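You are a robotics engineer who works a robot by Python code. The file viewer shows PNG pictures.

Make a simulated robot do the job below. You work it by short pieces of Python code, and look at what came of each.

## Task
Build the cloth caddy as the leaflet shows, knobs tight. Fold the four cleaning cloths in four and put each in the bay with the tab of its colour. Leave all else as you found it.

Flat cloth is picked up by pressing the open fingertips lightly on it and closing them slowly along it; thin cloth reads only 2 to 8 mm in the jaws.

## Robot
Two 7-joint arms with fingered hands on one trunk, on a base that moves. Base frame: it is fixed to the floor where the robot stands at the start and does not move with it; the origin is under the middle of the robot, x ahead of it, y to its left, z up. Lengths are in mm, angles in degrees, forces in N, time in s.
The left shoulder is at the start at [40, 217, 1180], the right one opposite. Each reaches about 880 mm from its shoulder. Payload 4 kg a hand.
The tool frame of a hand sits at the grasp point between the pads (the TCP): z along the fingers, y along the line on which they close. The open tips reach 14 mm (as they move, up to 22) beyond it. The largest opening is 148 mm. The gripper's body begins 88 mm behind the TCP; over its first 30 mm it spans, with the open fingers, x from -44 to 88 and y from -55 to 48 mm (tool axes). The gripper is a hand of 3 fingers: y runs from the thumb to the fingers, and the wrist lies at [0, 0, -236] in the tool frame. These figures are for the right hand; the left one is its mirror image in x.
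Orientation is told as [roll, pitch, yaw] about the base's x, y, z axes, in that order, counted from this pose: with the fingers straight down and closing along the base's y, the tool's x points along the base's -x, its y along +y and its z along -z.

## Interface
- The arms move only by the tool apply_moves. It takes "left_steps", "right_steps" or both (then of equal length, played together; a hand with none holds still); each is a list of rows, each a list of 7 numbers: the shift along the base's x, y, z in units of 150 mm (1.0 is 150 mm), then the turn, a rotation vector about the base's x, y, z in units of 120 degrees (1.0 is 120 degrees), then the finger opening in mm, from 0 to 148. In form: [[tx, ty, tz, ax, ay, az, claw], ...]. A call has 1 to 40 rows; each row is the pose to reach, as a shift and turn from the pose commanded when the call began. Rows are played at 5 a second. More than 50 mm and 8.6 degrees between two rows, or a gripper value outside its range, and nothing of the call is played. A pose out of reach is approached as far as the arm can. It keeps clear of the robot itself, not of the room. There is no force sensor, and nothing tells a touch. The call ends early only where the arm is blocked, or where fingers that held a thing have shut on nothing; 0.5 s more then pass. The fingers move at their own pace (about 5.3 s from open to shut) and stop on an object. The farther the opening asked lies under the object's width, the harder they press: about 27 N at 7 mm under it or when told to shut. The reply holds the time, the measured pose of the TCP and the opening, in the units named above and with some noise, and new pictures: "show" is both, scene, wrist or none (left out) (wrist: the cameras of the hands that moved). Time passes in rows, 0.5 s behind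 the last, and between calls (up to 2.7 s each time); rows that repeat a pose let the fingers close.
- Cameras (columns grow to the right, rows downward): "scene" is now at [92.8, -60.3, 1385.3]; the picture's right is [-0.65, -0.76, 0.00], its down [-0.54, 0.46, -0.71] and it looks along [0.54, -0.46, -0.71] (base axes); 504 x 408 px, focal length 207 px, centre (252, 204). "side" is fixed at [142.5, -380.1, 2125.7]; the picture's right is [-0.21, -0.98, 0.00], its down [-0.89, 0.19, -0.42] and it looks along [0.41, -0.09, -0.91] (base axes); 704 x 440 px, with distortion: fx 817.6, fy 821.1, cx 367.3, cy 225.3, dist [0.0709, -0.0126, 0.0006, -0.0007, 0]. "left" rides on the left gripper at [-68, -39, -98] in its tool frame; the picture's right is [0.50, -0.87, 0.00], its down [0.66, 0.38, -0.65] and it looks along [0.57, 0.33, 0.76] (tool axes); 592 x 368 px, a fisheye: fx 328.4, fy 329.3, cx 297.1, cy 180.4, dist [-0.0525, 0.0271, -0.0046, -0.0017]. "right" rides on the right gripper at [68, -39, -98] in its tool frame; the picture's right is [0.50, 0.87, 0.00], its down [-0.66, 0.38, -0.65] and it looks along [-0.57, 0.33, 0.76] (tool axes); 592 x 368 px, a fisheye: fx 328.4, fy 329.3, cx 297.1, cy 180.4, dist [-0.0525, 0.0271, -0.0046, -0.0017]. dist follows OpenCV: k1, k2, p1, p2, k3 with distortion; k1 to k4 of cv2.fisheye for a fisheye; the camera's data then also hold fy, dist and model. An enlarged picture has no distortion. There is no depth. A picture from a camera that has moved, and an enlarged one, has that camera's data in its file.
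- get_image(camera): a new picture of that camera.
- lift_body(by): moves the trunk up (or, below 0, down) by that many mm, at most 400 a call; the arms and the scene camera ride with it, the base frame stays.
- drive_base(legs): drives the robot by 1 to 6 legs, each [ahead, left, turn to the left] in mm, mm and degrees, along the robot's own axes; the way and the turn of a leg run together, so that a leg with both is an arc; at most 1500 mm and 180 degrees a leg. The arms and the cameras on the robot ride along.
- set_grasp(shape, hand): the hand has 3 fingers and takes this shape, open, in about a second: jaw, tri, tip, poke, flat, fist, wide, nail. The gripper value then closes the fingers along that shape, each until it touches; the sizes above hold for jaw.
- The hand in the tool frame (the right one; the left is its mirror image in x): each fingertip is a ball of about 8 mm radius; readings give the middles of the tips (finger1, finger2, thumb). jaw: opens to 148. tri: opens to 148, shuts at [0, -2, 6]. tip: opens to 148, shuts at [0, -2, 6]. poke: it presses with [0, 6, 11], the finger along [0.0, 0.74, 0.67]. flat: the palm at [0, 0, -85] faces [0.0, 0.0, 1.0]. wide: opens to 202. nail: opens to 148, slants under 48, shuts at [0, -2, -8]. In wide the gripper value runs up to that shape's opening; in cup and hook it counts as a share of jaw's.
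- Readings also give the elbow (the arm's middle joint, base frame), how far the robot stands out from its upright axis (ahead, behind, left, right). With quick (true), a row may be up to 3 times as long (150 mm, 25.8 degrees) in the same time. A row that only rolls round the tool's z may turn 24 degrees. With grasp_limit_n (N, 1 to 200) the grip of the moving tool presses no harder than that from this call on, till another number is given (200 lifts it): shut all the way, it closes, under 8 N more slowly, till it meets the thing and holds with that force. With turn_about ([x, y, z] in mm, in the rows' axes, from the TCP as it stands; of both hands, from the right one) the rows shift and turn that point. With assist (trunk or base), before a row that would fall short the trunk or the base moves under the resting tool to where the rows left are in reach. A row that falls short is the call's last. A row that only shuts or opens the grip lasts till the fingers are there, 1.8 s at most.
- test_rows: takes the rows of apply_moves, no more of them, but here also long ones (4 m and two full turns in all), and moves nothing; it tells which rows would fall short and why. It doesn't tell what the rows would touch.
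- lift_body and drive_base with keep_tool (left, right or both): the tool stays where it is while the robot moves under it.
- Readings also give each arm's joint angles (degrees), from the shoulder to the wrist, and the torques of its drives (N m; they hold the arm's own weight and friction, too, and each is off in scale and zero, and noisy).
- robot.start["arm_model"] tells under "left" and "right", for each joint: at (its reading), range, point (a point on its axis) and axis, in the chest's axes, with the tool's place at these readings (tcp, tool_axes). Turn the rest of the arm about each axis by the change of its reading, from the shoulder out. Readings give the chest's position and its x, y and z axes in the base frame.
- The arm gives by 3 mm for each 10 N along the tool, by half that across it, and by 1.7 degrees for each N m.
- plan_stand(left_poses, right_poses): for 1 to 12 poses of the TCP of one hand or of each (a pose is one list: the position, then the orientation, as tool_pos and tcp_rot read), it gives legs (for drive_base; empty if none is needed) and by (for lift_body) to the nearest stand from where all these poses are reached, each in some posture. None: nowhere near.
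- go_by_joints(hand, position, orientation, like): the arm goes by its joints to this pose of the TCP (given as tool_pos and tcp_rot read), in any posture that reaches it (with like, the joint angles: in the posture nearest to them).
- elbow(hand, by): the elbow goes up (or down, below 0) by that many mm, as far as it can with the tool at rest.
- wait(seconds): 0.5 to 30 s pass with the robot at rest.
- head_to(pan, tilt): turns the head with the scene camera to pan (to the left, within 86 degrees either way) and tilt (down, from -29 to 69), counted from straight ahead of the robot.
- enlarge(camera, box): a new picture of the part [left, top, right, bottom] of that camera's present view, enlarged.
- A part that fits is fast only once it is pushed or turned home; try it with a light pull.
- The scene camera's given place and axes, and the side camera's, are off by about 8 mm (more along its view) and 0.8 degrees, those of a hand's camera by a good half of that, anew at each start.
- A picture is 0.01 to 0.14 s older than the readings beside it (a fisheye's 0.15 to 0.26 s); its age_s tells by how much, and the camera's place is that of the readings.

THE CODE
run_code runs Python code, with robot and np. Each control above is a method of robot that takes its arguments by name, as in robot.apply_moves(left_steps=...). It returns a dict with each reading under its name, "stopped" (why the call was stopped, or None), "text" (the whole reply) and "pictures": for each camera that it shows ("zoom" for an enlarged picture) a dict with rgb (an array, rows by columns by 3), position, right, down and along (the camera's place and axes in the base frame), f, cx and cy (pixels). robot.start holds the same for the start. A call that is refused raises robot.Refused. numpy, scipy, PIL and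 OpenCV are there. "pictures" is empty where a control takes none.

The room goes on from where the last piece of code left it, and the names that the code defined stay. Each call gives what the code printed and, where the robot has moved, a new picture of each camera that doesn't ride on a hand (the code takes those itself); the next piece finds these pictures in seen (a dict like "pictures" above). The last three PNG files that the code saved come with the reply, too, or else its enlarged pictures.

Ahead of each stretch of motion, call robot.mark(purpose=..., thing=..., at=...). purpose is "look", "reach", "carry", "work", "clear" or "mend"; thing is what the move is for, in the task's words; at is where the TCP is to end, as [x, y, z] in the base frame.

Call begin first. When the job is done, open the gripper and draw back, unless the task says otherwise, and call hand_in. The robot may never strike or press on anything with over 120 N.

Request:
begin()

```text
The code runs in /workdir/runs/start0.
clock: 0.0
left_tool_pos: [451.3, -41.9, 1036.0]
left_tcp_rot: [-0.1, 0.0, 0.0]
left_grip_width: 148.0
left_shape: jaw
left_fingertips: [[-70.9, 40.6, 5.8], [70.9, 41.5, 5.7], [-0.3, -82.2, 5.3]]
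left_joint angles: [105.9, 7.6, -93.8, 93.3, -108.0, 105.7, -38.6]
left_joint torques: [16.74, 1.34, 6.38, -1.23, -0.11, 0.02, 0.03]
left_elbow: [393.0, 235.0, 1278.0]
right_tool_pos: [334.8, -407.8, 1090.1]
right_tcp_rot: [0.0, 0.1, 0.0]
right_grip_width: 148.0
right_shape: jaw
right_fingertips: [[71.0, 40.2, 5.6], [-71.1, 41.0, 6.2], [0.1, -82.0, 6.4]]
right_joint angles: [-2.8, 125.3, 4.7, 120.9, -84.0, 87.6, 93.1]
right_joint torques: [9.75, 12.63, 6.83, -2.88, -0.23, -0.01, 0.27]
right_elbow: [80.0, -513.0, 1392.0]
trunk travel left (down, up): [-351.0, 155.0]
robot x, y, heading: [0.6, -0.1, 0.1]
stands out: [540.0, 280.0, 290.0, 600.0]
chest position: [4.4, -2.2, 1179.1]
chest axes: [[1.0, 0.0, -0.0037], [0.0, 1.0, 0.0019], [0.0037, -0.0019, 1.0]]
head pan, tilt: [-40.5, 44.9]
at 0 s; pictures: scene, side
```

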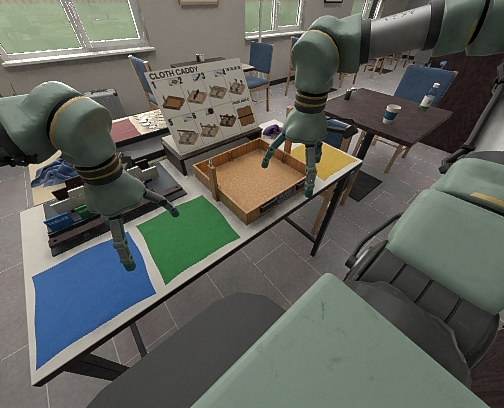

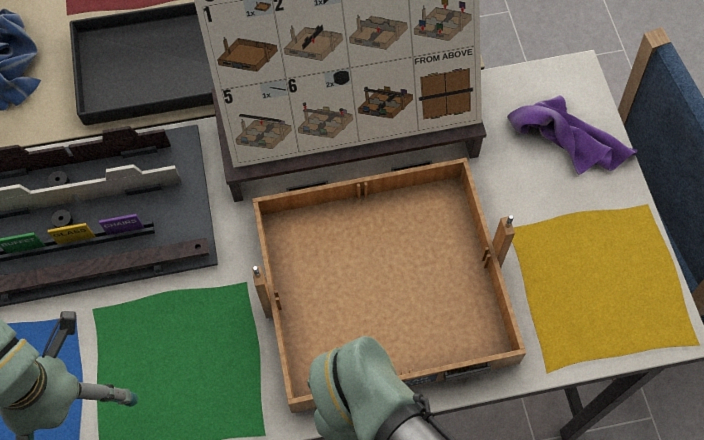

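```python
import numpy as np, json
from PIL import Image
print(robot.start.keys())
print({k:v for k,v in robot.start.items() if k not in ('pictures','text')})
for k,p in robot.start['pictures'].items():
    print(k,{a:b for a,b in p.items() if a!='rgb'})
r=robot.enlarge(camera='side',box=[190,0,490,170])
print(r['text'])
z=r['pictures']['zoom']; print({a:b for a,b in z.items() if a!='rgb'}, z['rgb'].shape)
Image.fromarray(z['rgb']).save('a.png')
r=robot.enlarge(camera='scene',box=[140,50,270,160])
Image.fromarray(r['pictures']['zoom']['rgb']).save('b.png')
```

```text
dict_keys(['stopped', 'text', 'clock', 'left_tool_pos', 'left_tcp_rot', 'left_grip_width', 'left_shape', 'left_fingertips', 'left_joint angles', 'left_joint torques', 'left_elbow', 'right_tool_pos', 'right_tcp_rot', 'right_grip_width', 'right_shape', 'right_fingertips', 'right_joint angles', 'right_joint torques', 'right_elbow', 'trunk travel left (down, up)', 'robot x, y, heading', 'stands out', 'chest position', 'chest axes', 'head pan, tilt', 'pictures', 'arm_model'])
{'stopped': None, 'clock': 0.0, 'left_tool_pos': [451.3, -41.9, 1036.0], 'left_tcp_rot': [-0.1, 0.0, 0.0], 'left_grip_width': 148.0, 'left_shape': 'jaw', 'left_fingertips': [[-70.9, 40.6, 5.8], [70.9, 41.5, 5.7], [-0.3, -82.2, 5.3]], 'left_joint angles': [105.9, 7.6, -93.8, 93.3, -108.0, 105.7, -38.6], 'left_joint torques': [16.74, 1.34, 6.38, -1.23, -0.11, 0.02, 0.03], 'left_elbow': [393.0, 235.0, 1278.0], 'right_tool_pos': [334.8, -407.8, 1090.1], 'right_tcp_rot': [0.0, 0.1, 0.0], 'right_grip_width': 148.0, 'right_shape': 'jaw', 'right_fingertips': [[71.0, 40.2, 5.6], [-71.1, 41.0, 6.2], [0.1, -82.0, 6.4]], 'right_joint angles': [-2.8, 125.3, 4.7, 120.9, -84.0, 87.6, 93.1], 'right_joint torques': [9.75, 12.63, 6.83, -2.88, -0.23, -0.01,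 0.27], 'right_elbow': [80.0, -513.0, 1392.0], 'trunk travel left (down, up)': [-351.0, 155.0], 'robot x, y, heading': [0.6, -0.1, 0.1], 'stands out': [540.0, 280.0, 290.0, 600.0], 'chest position': [4.4, -2.2, 1179.1], 'chest axes': [[1.0, 0.0, -0.0037], [0.0, 1.0, 0.0019], [0.0037, -0.0019, 1.0]], 'head pan, tilt': [-40.5, 44.9], 'arm_model': {'left': {'at': [105.9, 7.59, -93.83, 93.28, -107.99, 105.67, -38.59], 'range': [[-66.0, 170.0], [-23.0, 147.0], [-147.0, 147.0], [2.0, 144.0], [-164.0, 164.0], [-164.0, 164.0], [-172.0, 172.0]], 'point': [[35.6, 148.7, 0.7], [35.6, 218.8, 0.5], [140.0, 233.3, 30.7], [387.8, 237.5, 100.2], [424.7, 151.3, 104.7], [441.7, -36.6, 96.8], [442.2, -36.9, 41.8]], 'axis': [[0.0, -1.0, 0.0019], [-0.2775, 0.0018, 0.9607], [-0.9523, -0.1326, -0.2749], [0.2684, 0.0645, -0.9611], [-0.0904, 0.995, 0.0415], [0.6729, 0.5428, 0.5025], [-0.0079, 0.0055, 1.0]], 'slides': [False, False, False, False, False, False, False], 'tcp': [443.6, -37.9, -138.8], 'tool_axes': [[-1.0, 0.0, -0.0079], [0.0, 1.0, -0.0055], [0.0079, -0.0055, -1.0]]}, 'right': {'at': [-2.8, 125.34, 4.73, 120.94, -83.95, 87.57, 93.07], 'range': [[-66.0, 170.0], [-23.0, 147.0], [-147.0, 147.0], [2.0, 144.0], [-164.0, 164.0], [-164.0, 164.0], [-172.0, 172.0]], 'point': [[35.6, -144.2, 1.2], [35.6, -214.3, 1.4], [38.5, -303.6, 64.9], [75.2, -510.4, 213.7], [166.2, -489.8, 204.1], [325.5, -402.9, 151.4], [325.7, -403.1, 96.4]], 'axis': [[0.0, -1.0, 0.0019], [-0.999, 0.0001, 0.0452], [0.0261, -0.8146, 0.5795], [-0.0457, 0.5781, 0.8147], [0.8431, 0.4598, -0.279], [-0.044, 0.8632, -0.503], [0.0051, -0.003, -1.0]], 'slides': [False, False, False, False, False, False, False], 'tcp': [326.7, -403.6, -84.2], 'tool_axes': [[-1.0, -0.0002, -0.0051], [-0.0002, 1.0, -0.003], [0.0051, -0.003, -1.0]]}}}
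scene {'position': array([  92.8,  -60.3, 1385.3]), 'right': array([-0.649 , -0.7608,  0.001 ]), 'down': array([-0.5393,  0.4592, -0.7059]), 'along': array([ 0.5366, -0.4587, -0.7083]), 'f': 206.7, 'cx': 252.0, 'cy': 204.0, 'age_s': 0.035}
right {'position': array([ 266.6, -447.2, 1187.6]), 'right': array([-0.5012,  0.8653,  0.0019]), 'down': array([0.6554, 0.3781, 0.6538]), 'along': array([ 0.565 ,  0.3289, -0.7567]), 'f': 328.4, 'cx': 297.1, 'cy': 180.4, 'fy': 329.3, 'dist': array([-0.0525,  0.0271, -0.0046, -0.0017]), 'model': 'fisheye', 'age_s': 0.253}
left {'position': array([ 519.2,  -80.5, 1134.7]), 'right': array([-4.989e-01, -8.666e-01, -1.000e-04]), 'down': array([-0.6568,  0.378 ,  0.6524]), 'along': array([-0.5654,  0.3255, -0.7579]), 'f': 328.4, 'cx': 297.1, 'cy': 180.4, 'fy': 329.3, 'dist': array([-0.0525,  0.0271, -0.0046, -0.0017]), 'model': 'fisheye', 'age_s': 0.24}
side {'position': array([ 142.5, -380.1, 2125.7]), 'right': array([-0.213 , -0.9771,  0.    ]), 'down': array([-0.8872,  0.1934, -0.4189]), 'along': array([ 0.4093, -0.0892, -0.908 ]), 'f': 817.6, 'cx': 367.3, 'cy': 225.3, 'fy': 821.1, 'dist': array([ 0.0709, -0.0126,  0.0006, -0.0007,  0.    ]), 'model': 'radial', 'age_s': 0.045}
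2.35 times; it has an f, cx and cy of its own
{'position': array([ 142.5, -380.1, 2125.7]), 'right': array([-0.213 , -0.9771,  0.    ]), 'down': array([-0.8872,  0.1934, -0.4189]), 'along': array([ 0.4093, -0.0892, -0.908 ]), 'f': 1924.6, 'cx': 415.5, 'cy': 536.2, 'age_s': 0.045} (442, 704, 3)
at 0 s; pictures: a.png, b.png
```

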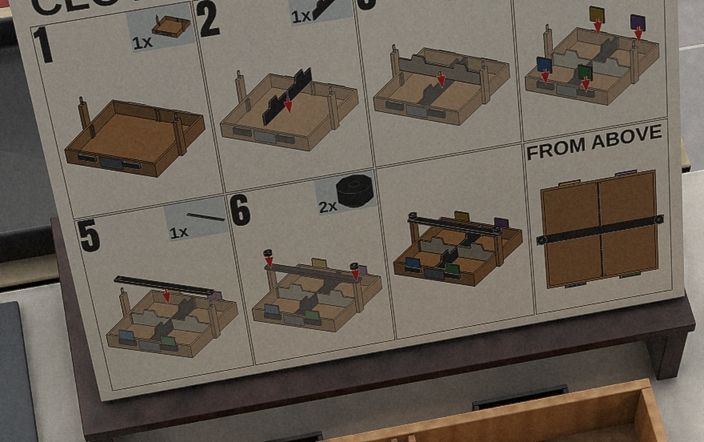

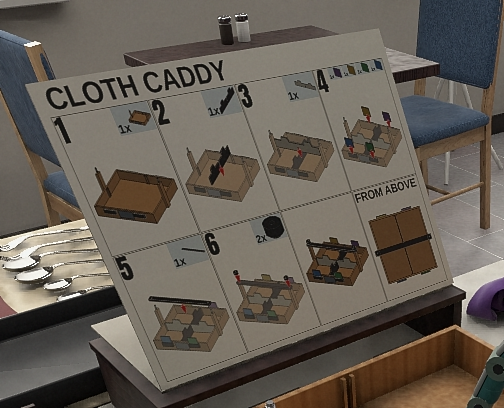

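```python
def zoom(cam,box,name=None,scale=1):
    r=robot.enlarge(camera=cam,box=list(box))
    z=r['pictures']['zoom']
    if name:
        im=Image.fromarray(z['rgb'])
        if scale!=1: im=im.resize((int(im.width*scale),int(im.height*scale)),Image.LANCZOS)
        im.save(name)
    return z
zoom('side',[275,0,395,75],'a.png',1.5)
zoom('side',[370,0,490,75],'b.png',1.5)
zoom('side',[350,50,480,130],'c.png',1.5)
```

```text
at 0 s; pictures: a.png, b.png, c.png
```

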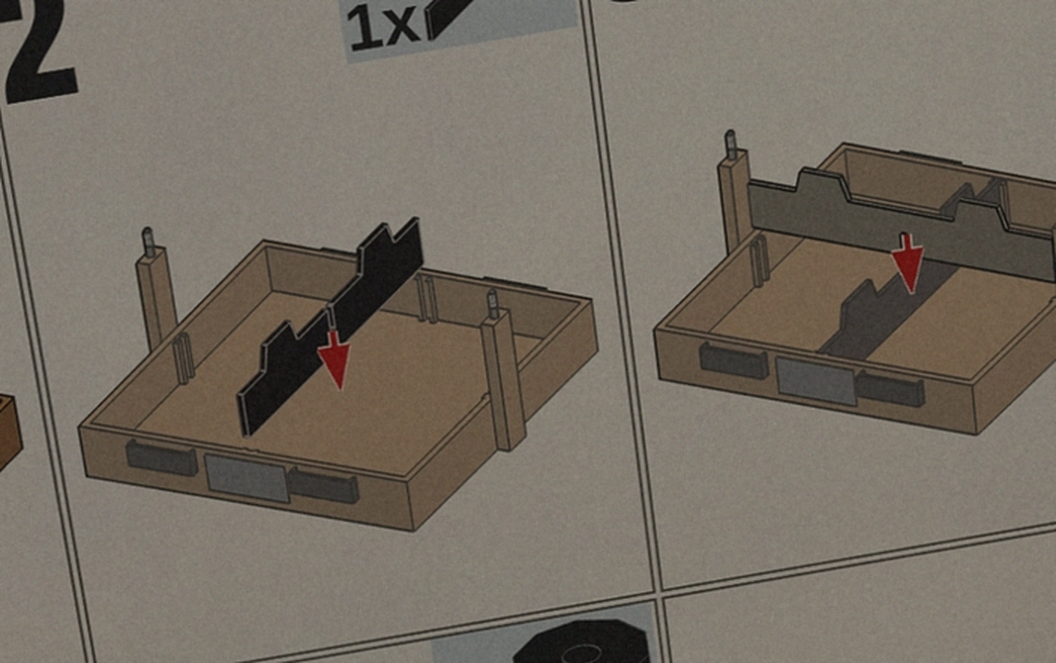

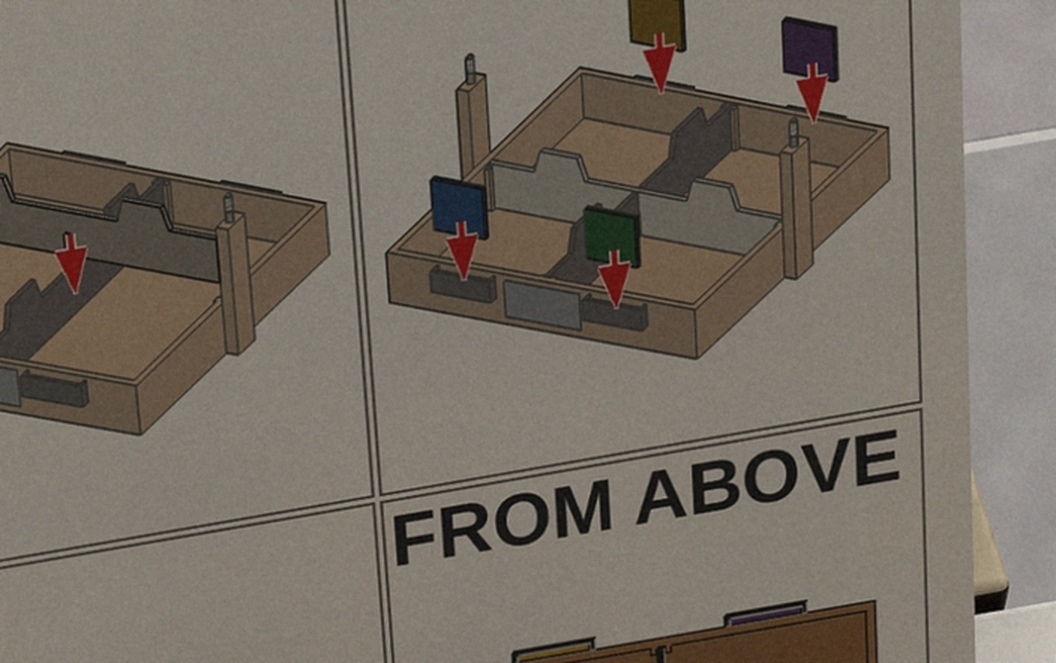

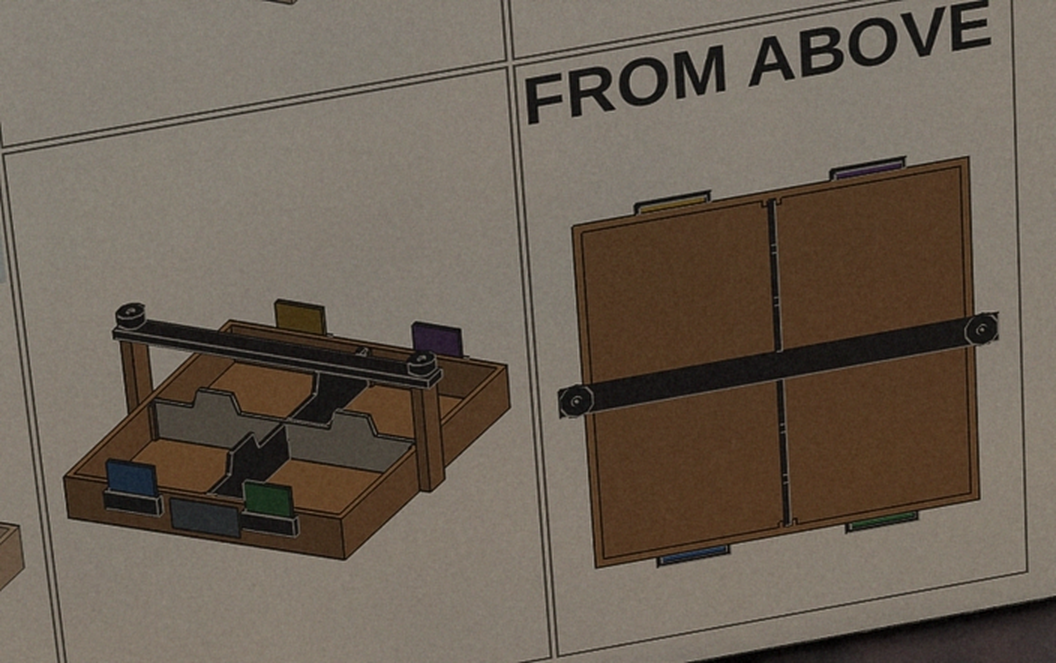

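```python
zoom('side',[0,110,240,310],'a.png',1.5)
zoom('side',[230,70,360,160],'b.png',1.5)
zoom('side',[230,150,550,420],'c.png',1.5)
```

```text
at 0 s; pictures: a.png, b.png, c.png
```

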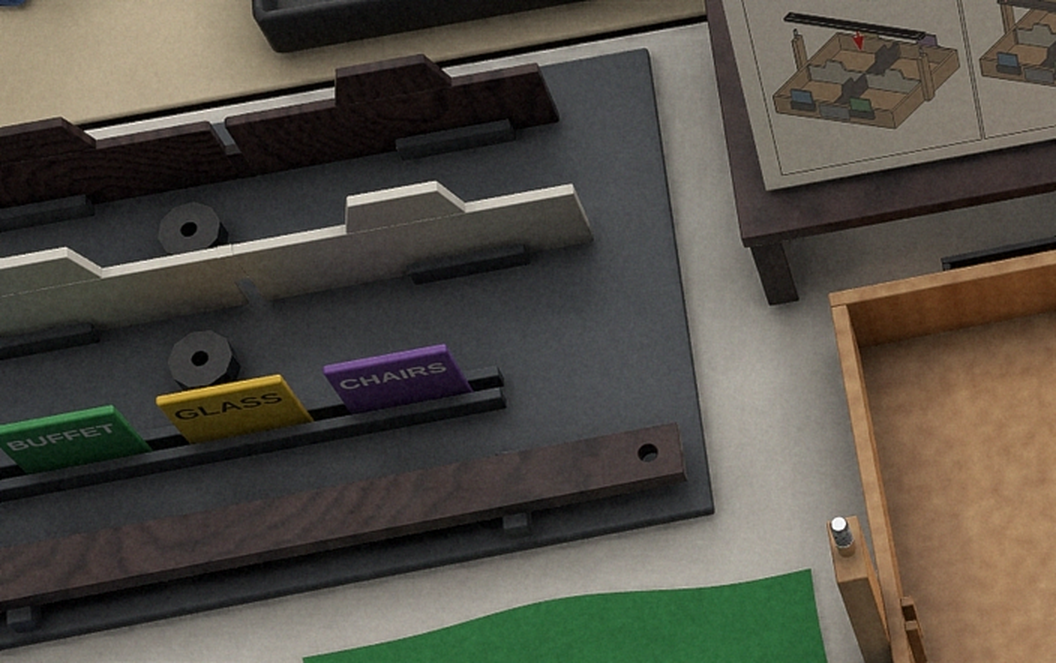

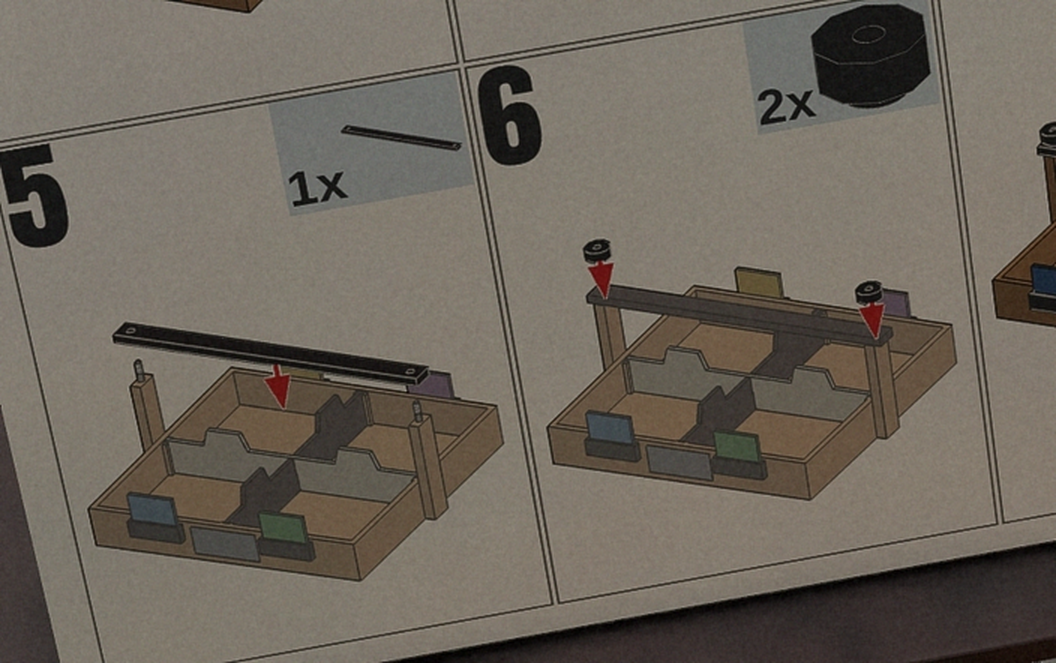

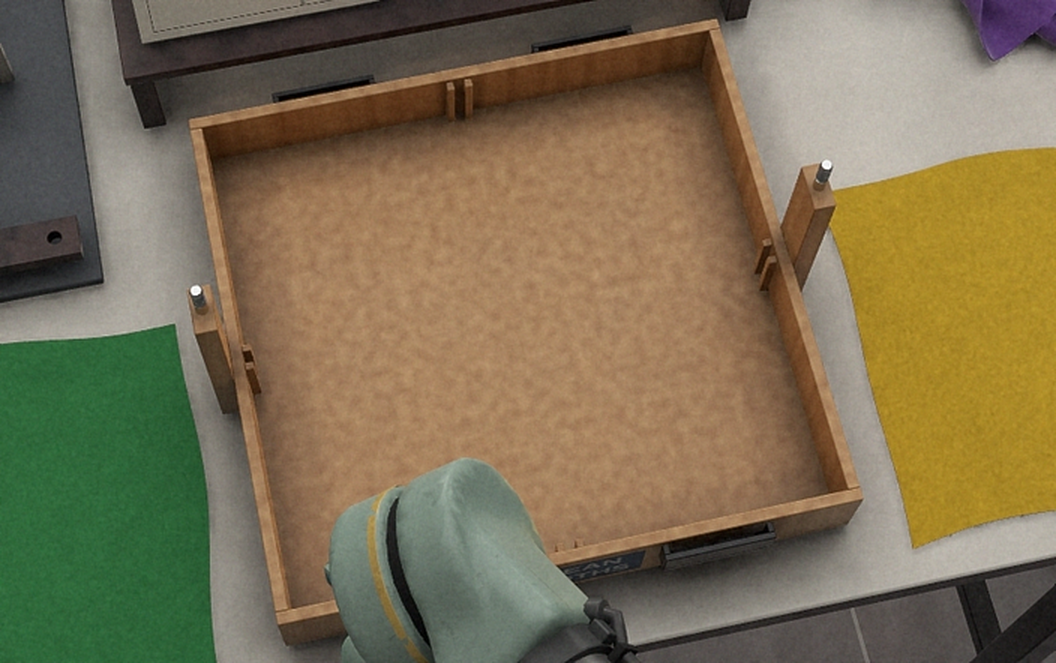

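```python
zoom('side',[480,70,704,390],'a.png',1.5)
l=robot.get_image(camera='left')['pictures']['left']; r_=robot.get_image(camera='right')['pictures']['right']
Image.fromarray(np.vstack([l['rgb'],r_['rgb']])).resize((888,1104),Image.LANCZOS).save('b.png')
zoom('scene',[10,130,250,390],'c.png',2)
```

```text
at 0 s; pictures: a.png, b.png, c.png
```

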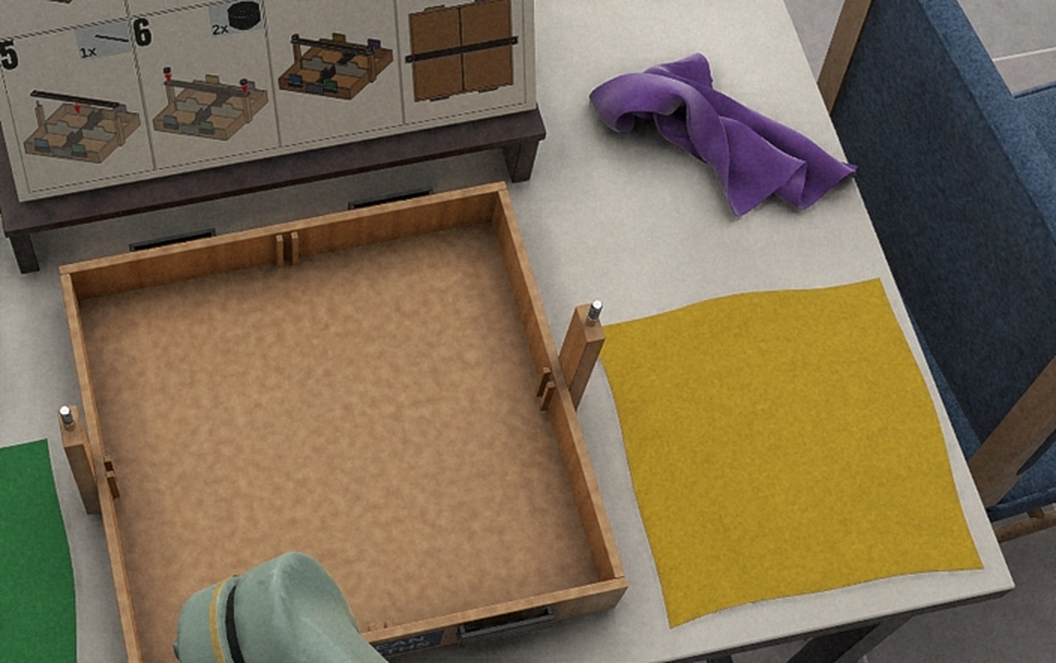

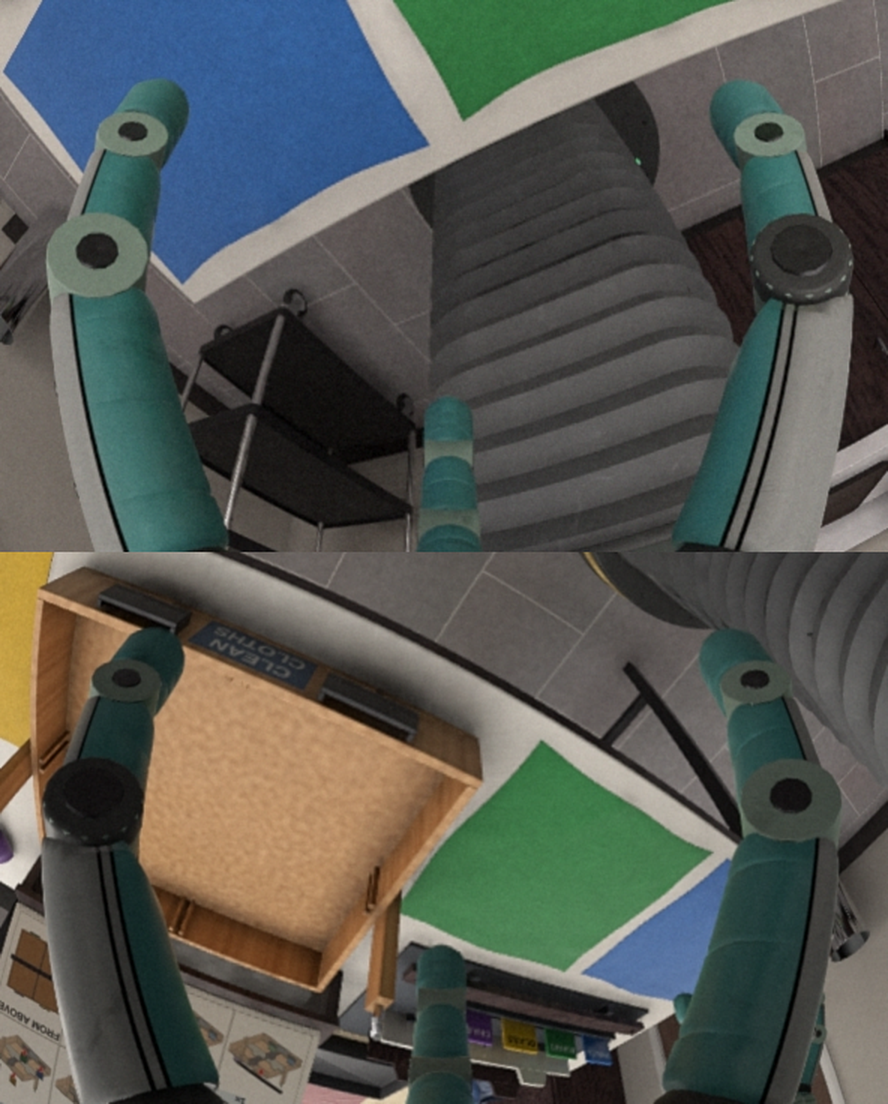

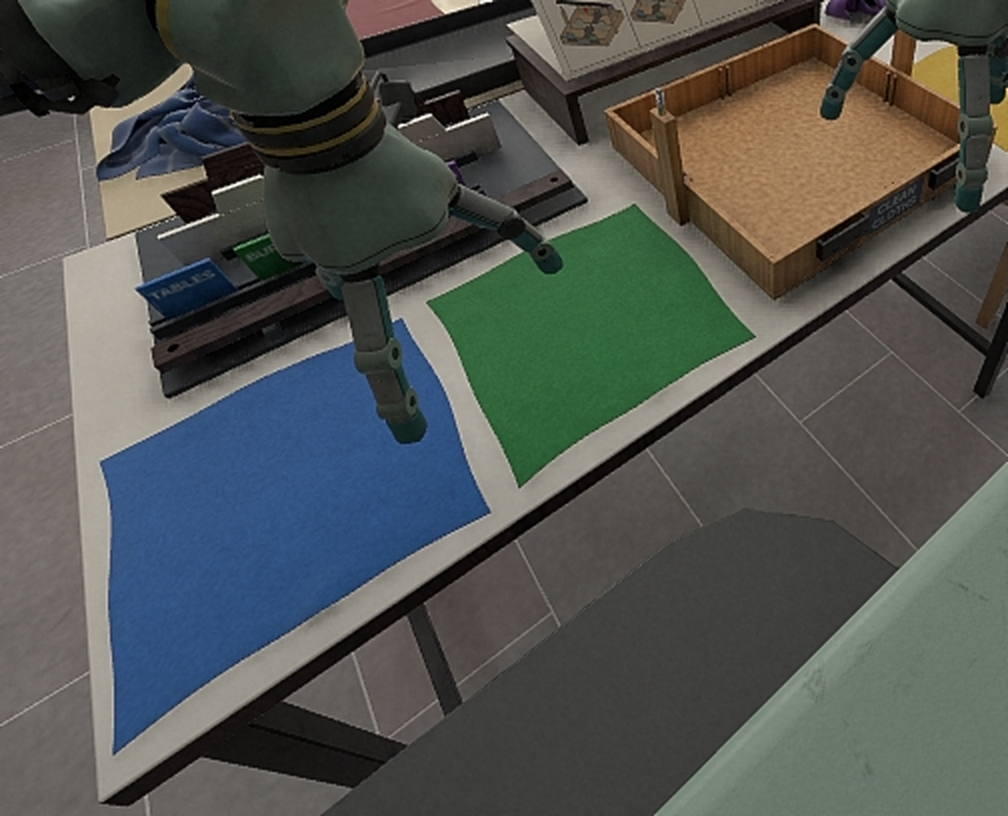

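```python
import cv2
from scipy.spatial.transform import Rotation as Rot
from scipy.optimize import least_squares
np.set_printoptions(precision=1,suppress=True,linewidth=160)
def camR(p): 
    R=np.array([p['right'],p['down'],p['along']],float).T
    U,S,Vt=np.linalg.svd(R); return U@Vt
def ray(p,uv):
    u,v=uv; fx=p['f']; fy=p.get('fy',fx)
    K=np.array([[fx,0,p['cx']],[0,fy,p['cy']],[0,0,1.]])
    m=p.get('model')
    if m=='fisheye':
        xd=(u-p['cx'])/fx; yd=(v-p['cy'])/fy; td=np.hypot(xd,yd); k=p['dist']; t=td
        for _ in range(20):
            f=t*(1+k[0]*t**2+k[1]*t**4+k[2]*t**6+k[3]*t**8)-td
            t-=f/(1+3*k[0]*t**2+5*k[1]*t**4+7*k[2]*t**6+9*k[3]*t**8)
        d=np.array([np.sin(t)*xd/max(td,1e-9),np.sin(t)*yd/max(td,1e-9),np.cos(t)])
    elif m=='radial':
        x=cv2.undistortPoints(np.array([[[u,v]]],float),K,np.array(p['dist'],float))[0,0]; d=np.array([x[0],x[1],1])
    else: d=np.array([(u-p['cx'])/fx,(v-p['cy'])/fy,1])
    d=camR(p)@d; return np.array(p['position'],float),d/np.linalg.norm(d)
def proj(p,X):
    X=np.atleast_2d(np.array(X,float)); c=(X-np.array(p['position']))@camR(p); fx=p['f']; fy=p.get('fy',fx); m=p.get('model')
    if m=='fisheye':
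        r=np.hypot(c[:,0],c[:,1]); t=np.arctan2(r,c[:,2]); k=p['dist']; td=t*(1+k[0]*t**2+k[1]*t**4+k[2]*t**6+k[3]*t**8)
        x=td*c[:,0]/np.maximum(r,1e-9); y=td*c[:,1]/np.maximum(r,1e-9)
    else:
        x=c[:,0]/c[:,2]; y=c[:,1]/c[:,2]
        if m=='radial':
            k1,k2,p1,p2,k3=p['dist']; r2=x*x+y*y; q=1+k1*r2+k2*r2**2+k3*r2**3
            x,y=x*q+2*p1*x*y+p2*(r2+2*x*x), y*q+p1*(r2+2*y*y)+2*p2*x*y
    return np.c_[fx*x+p['cx'],fy*y+p['cy']]
def onz(p,uv,z):
    o,d=ray(p,uv); return o+d*(z-o[2])/d[2]
def tri(obs):
    A=np.zeros((3,3)); b=np.zeros(3); rs=[ray(p,uv) for p,uv in obs]
    for o,d in rs:
        M=np.eye(3)-np.outer(d,d); A+=M; b+=M@o
    X=np.linalg.solve(A,b)
    return X,[round(float(np.linalg.norm((np.eye(3)-np.outer(d,d))@(X-o))),1) for o,d in rs]
def show(p,name,scale=1.5,pts=None,grid=False):
    im=cv2.resize(np.ascontiguousarray(p['rgb']),None,fx=scale,fy=scale,interpolation=cv2.INTER_CUBIC)
    if pts is not None:
        for u,v in proj(p,pts): cv2.drawMarker(im,(int(round((u+.5)*scale-.5)),int(round((v+.5)*scale-.5))),(255,0,0),cv2.MARKER_CROSS,9,1)
    Image.fromarray(im).save(name)
S0={k:robot.get_image(camera=k)['pictures'][k] for k in ['scene','side','left','right']}
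# cloth corners by colour
def mask(rgb,col):
    h=cv2.cvtColor(np.ascontiguousarray(rgb),cv2.COLOR_RGB2HSV).astype(int); H,S,V=h[...,0],h[...,1],h[...,2]
    if col=='green': m=(H>55)&(H<80)&(S>110)&(V>30)
    if col=='blue': m=(H>100)&(H<118)&(S>140)&(V>50)
    if col=='yellow': m=(H>19)&(H<30)&(S>170)&(V>60)
    if col=='purple': m=(H>125)&(H<150)&(S>90)&(V>25)
    return m.astype(np.uint8)
def corners(p,col,n=4):
    m=mask(p['rgb'],col); cs,_=cv2.findContours(m,cv2.RETR_EXTERNAL,cv2.CHAIN_APPROX_NONE); c=max(cs,key=cv2.contourArea)
    h=cv2.convexHull(c)
    for e in np.arange(1,80,0.5):
        a=cv2.approxPolyDP(h,e,True)
        if len(a)<=n: break
    return a[:,0]
for k in S0:
    for col in ['green','blue','yellow']:
        try: print(k,col,corners(S0[k],col).tolist())
        except Exception as e: print(k,col,'-')
```

```text
scene green [[202, 198], [237, 237], [165, 282], [139, 226]]
scene blue [[127, 234], [154, 292], [37, 366], [34, 279]]
scene yellow [[317, 171]]
side green [[245, 283], [263, 434], [100, 439], [94, 310]]
side blue [[80, 400], [78, 439], [33, 439], [37, 430]]
side yellow [[647, 206], [697, 343], [548, 371], [515, 228]]
left green [[482, 0], [309, 78], [263, 0]]
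left blue [[283, 96], [121, 185], [10, 40], [229, 0]]
left yellow -
right green [[453, 193], [393, 227], [273, 230], [360, 128]]
right blue [[391, 335], [406, 339], [404, 340], [392, 338]]
right yellow [[33, 0], [18, 64], [9, 66], [0, 0]]
at 0 s; pictures: none, as the robot has not moved
```

```python
sc,sd,L,R=S0['scene'],S0['side'],S0['left'],S0['right']
def c_sc(u,v): # from c.png crop of scene
    return None
print('green far right',tri([(sc,(202.5,195)),(sd,(247,283))]))
print('green far left',tri([(sc,(137,226)),(sd,(94,309)),(R,(380,280))]))
print('green near right',tri([(sc,(240,237)),(sd,(264,435)),(R,(361,125))]))
print('green near left',tri([(sc,(165.5,284)),(L,(309,81)),(R,(476,200))]))
print('blue near right',tri([(sc,(156,292)),(L,(286,96)),(R,(486,204))]))
print('blue near left',tri([(sc,(36.5,369)),(L,(123,190))]))
print('stud left',tri([(sc,(210.5,160)),(sd,(256,268)),(R,(250,322))]))
zs=zoom('scene',[180,120,330,230],'a.png',2)
zs2=zoom('scene',[250,100,380,205],'b.png',2)
```

```text
green far right (array([ 653.1, -290.1,  856.5]), [2.4, 2.4])
green far left (array([652., -46., 866.]), [5.6, 7.5, 6.7])
green near right (array([ 404.8, -278.8,  856.2]), [2.4, 2.5, 3.9])
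green near left (array([409.8, -35.5, 859.9]), [5.8, 5.1, 4.7])
blue near right (array([406.2,  -9. , 859.6]), [5.4, 4.7, 5.0])
blue near left (array([413.4, 227.5, 866.6]), [2.1, 2.1])
stud left (array([ 601.5, -318.2, 1027.3]), [5.4, 4.2, 2.1])
at 0 s; pictures: a.png, b.png
```

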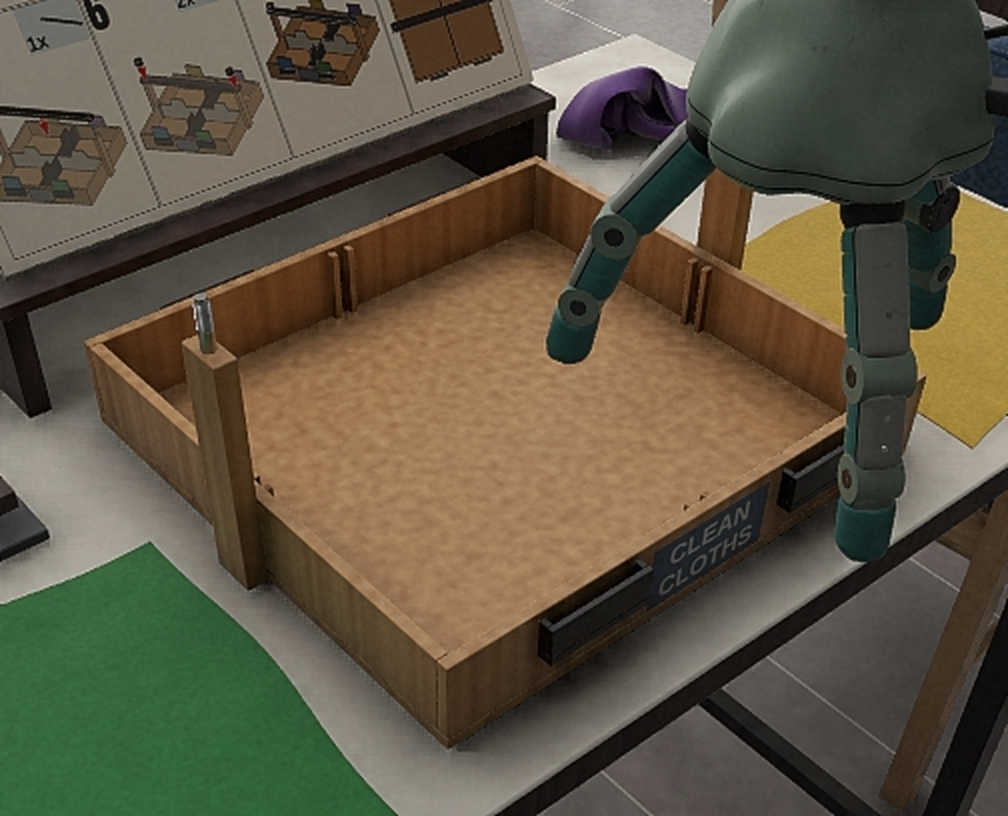

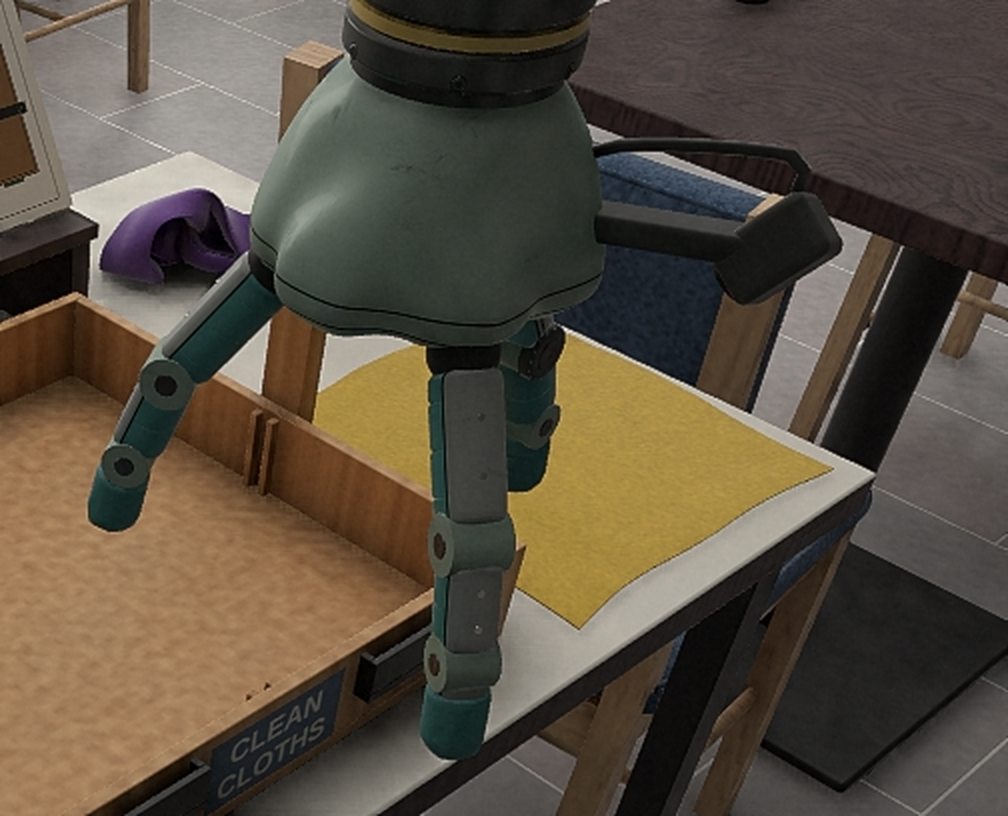

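```python
def ortho(p,z,x0,x1,y0,y1,s=1.0,grid=50,name=None,pts=None):
    # image up = +x, image left = +y
    xs=np.arange(x1,x0,-1/s); ys=np.arange(y1,y0,-1/s)
    Y,X=np.meshgrid(ys,xs); P=np.c_[X.ravel(),Y.ravel(),np.full(X.size,z)]
    uv=proj(p,P).astype(np.float32); front=((P-p['position'])@np.array(p['along']))>0; uv[~front]=-10
    im=cv2.remap(np.ascontiguousarray(p['rgb']),uv[:,0].reshape(X.shape),uv[:,1].reshape(X.shape),cv2.INTER_CUBIC)
    if grid:
        ov=im.copy()
        for x in np.arange(np.ceil(x0/grid)*grid,x1,grid):
            v=int(round((x1-x)*s)); cv2.line(ov,(0,v),(im.shape[1],v),(0,255,255),1)
        for y in np.arange(np.ceil(y0/grid)*grid,y1,grid):
            u=int(round((y1-y)*s)); cv2.line(ov,(u,0),(u,im.shape[0]),(0,255,255),1)
        im=cv2.addWeighted(ov,.3,im,.7,0)
        for x in np.arange(np.ceil(x0/grid)*grid,x1,grid): cv2.putText(im,str(int(x)),(0,int((x1-x)*s)-2),0,.35,(255,60,60),1)
        for y in np.arange(np.ceil(y0/grid)*grid,y1,grid): cv2.putText(im,str(int(y)),(int((y1-y)*s)+1,10),0,.35,(255,60,60),1)
    if pts is not None:
        for q in pts: cv2.drawMarker(im,(int(round((y1-q[1])*s)),int(round((x1-q[0])*s))),(255,0,0),cv2.MARKER_CROSS,9,1)
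    if name: Image.fromarray(im).save(name)
    return im
ortho(sd,860,330,1150,-1100,300,1.0,100,'a.png');
ortho(sc,860,330,1150,-1100,300,1.0,100,'b.png');
```

```text
at 0 s; pictures: a.png, b.png
```

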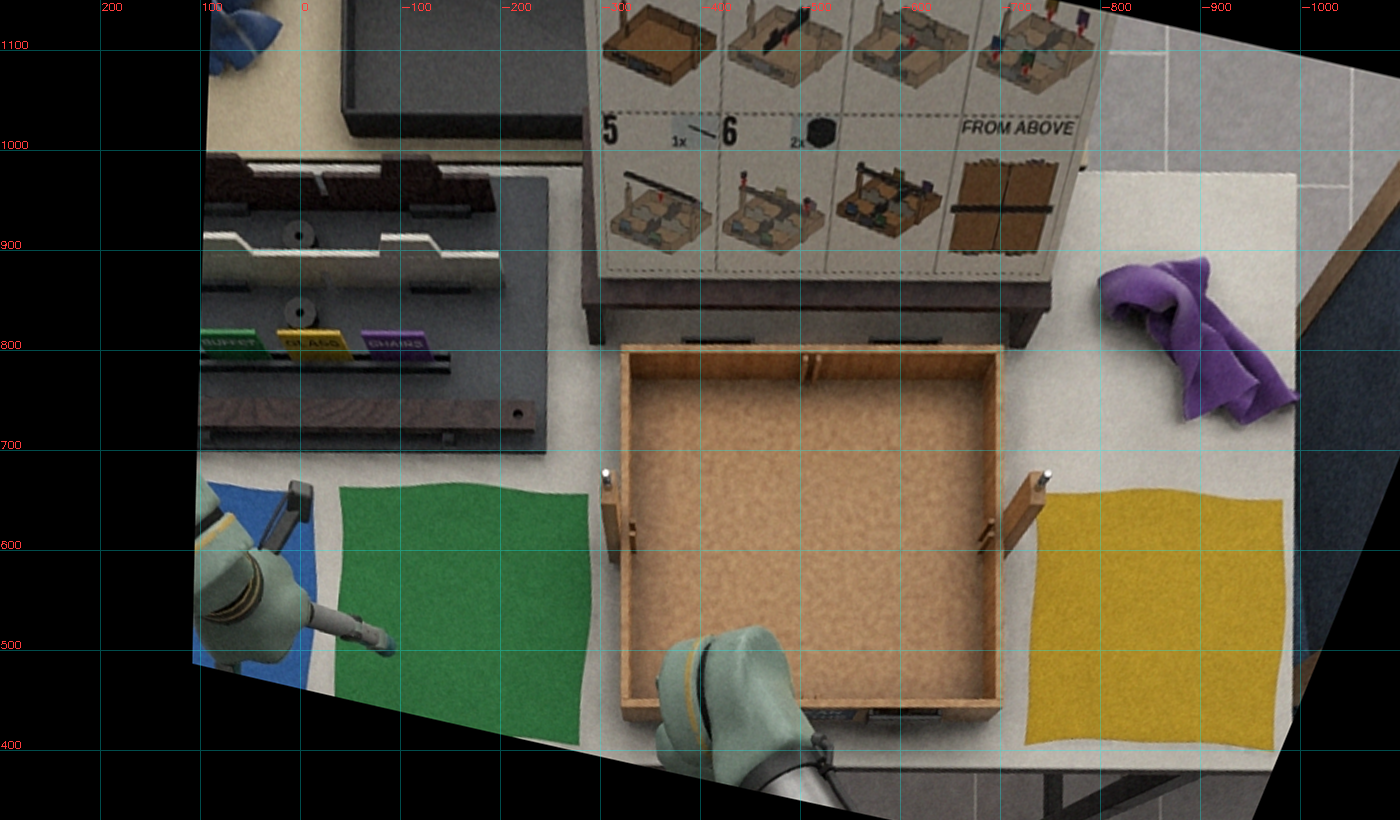

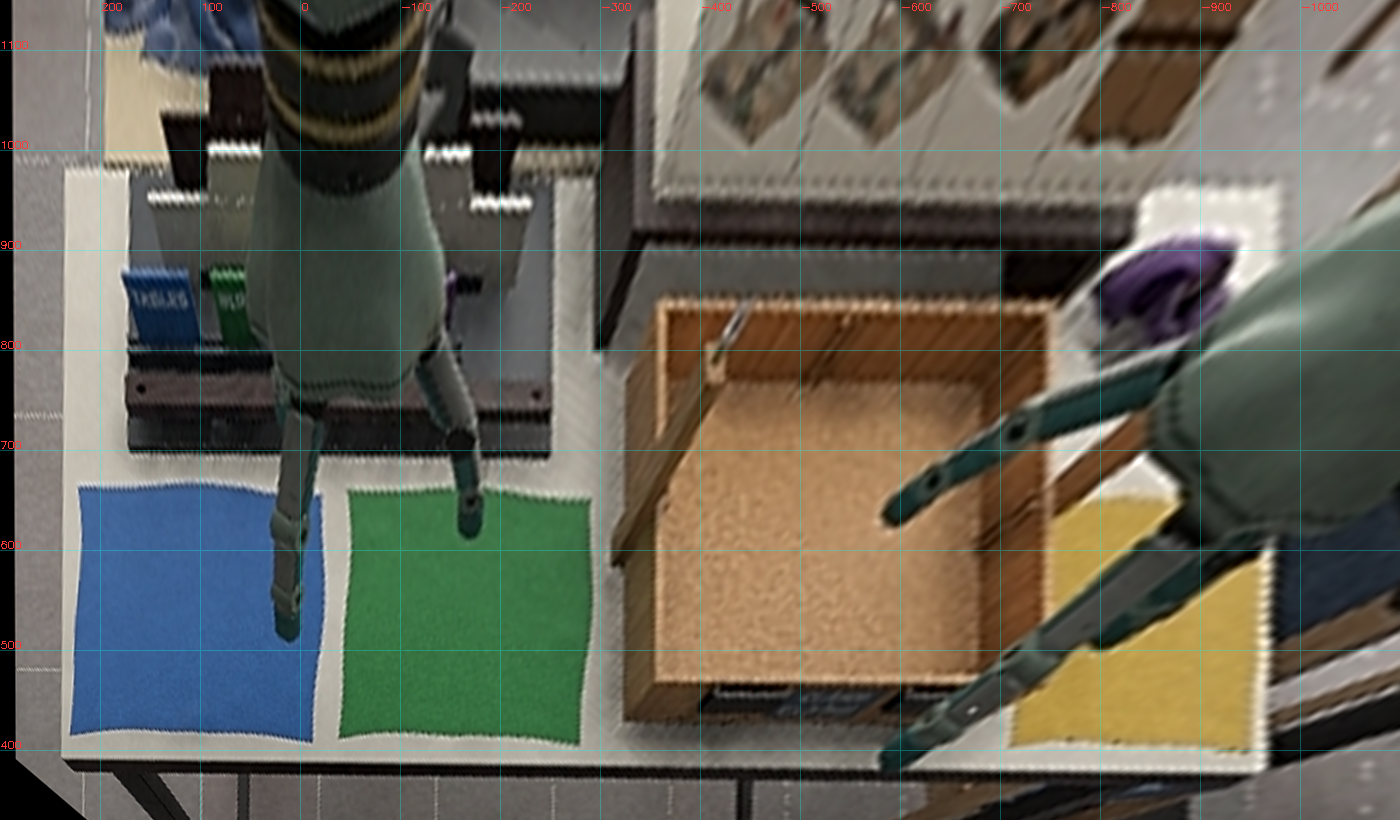

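```python
def ps(**k):
    try:
        r=robot.plan_stand(**k); print(r['text'])
    except Exception as e: print('ERR',e)
ps(left_poses=[[940,-15,915,0,0,90]])
ps(left_poses=[[940,-15,915,0,0,-90]])
ps(right_poses=[[940,-15,915,0,0,90]])
ps(right_poses=[[940,-15,915,0,0,90],[600,-505,915,0,0,0]])
ps(right_poses=[[865,-15,915,0,0,90],[600,-505,915,0,0,90]])
ps(right_poses=[[810,-890,870,0,0,0]])
ps(right_poses=[[1100,-15,915,0,0,90]])
zoom('left',[200,30,592,368],'a.png',1.5)
zoom('right',[330,0,592,200],'b.png',1.5)
```

```text
legs: [[225.0, -75.0, 0.0], [0.0, 0.0, -90.0]]
by: -100.0
legs: [[225.0, -75.0, 0.0], [0.0, 0.0, -90.0]]
by: -100.0
legs: [[600.0, 600.0, 0.0]]
by: 0.0
legs: [[225.0, -75.0, 0.0], [0.0, 0.0, 90.0]]
by: -100.0
legs: [[150.0, 0.0, 0.0], [0.0, 0.0, 60.0]]
by: -100.0
legs: [[225.0, -600.0, 0.0], [0.0, 0.0, 15.0]]
by: -200.0
legs: [[750.0, 600.0, 0.0]]
by: 0.0
at 0 s; pictures: scene, side, a.png, b.png
```

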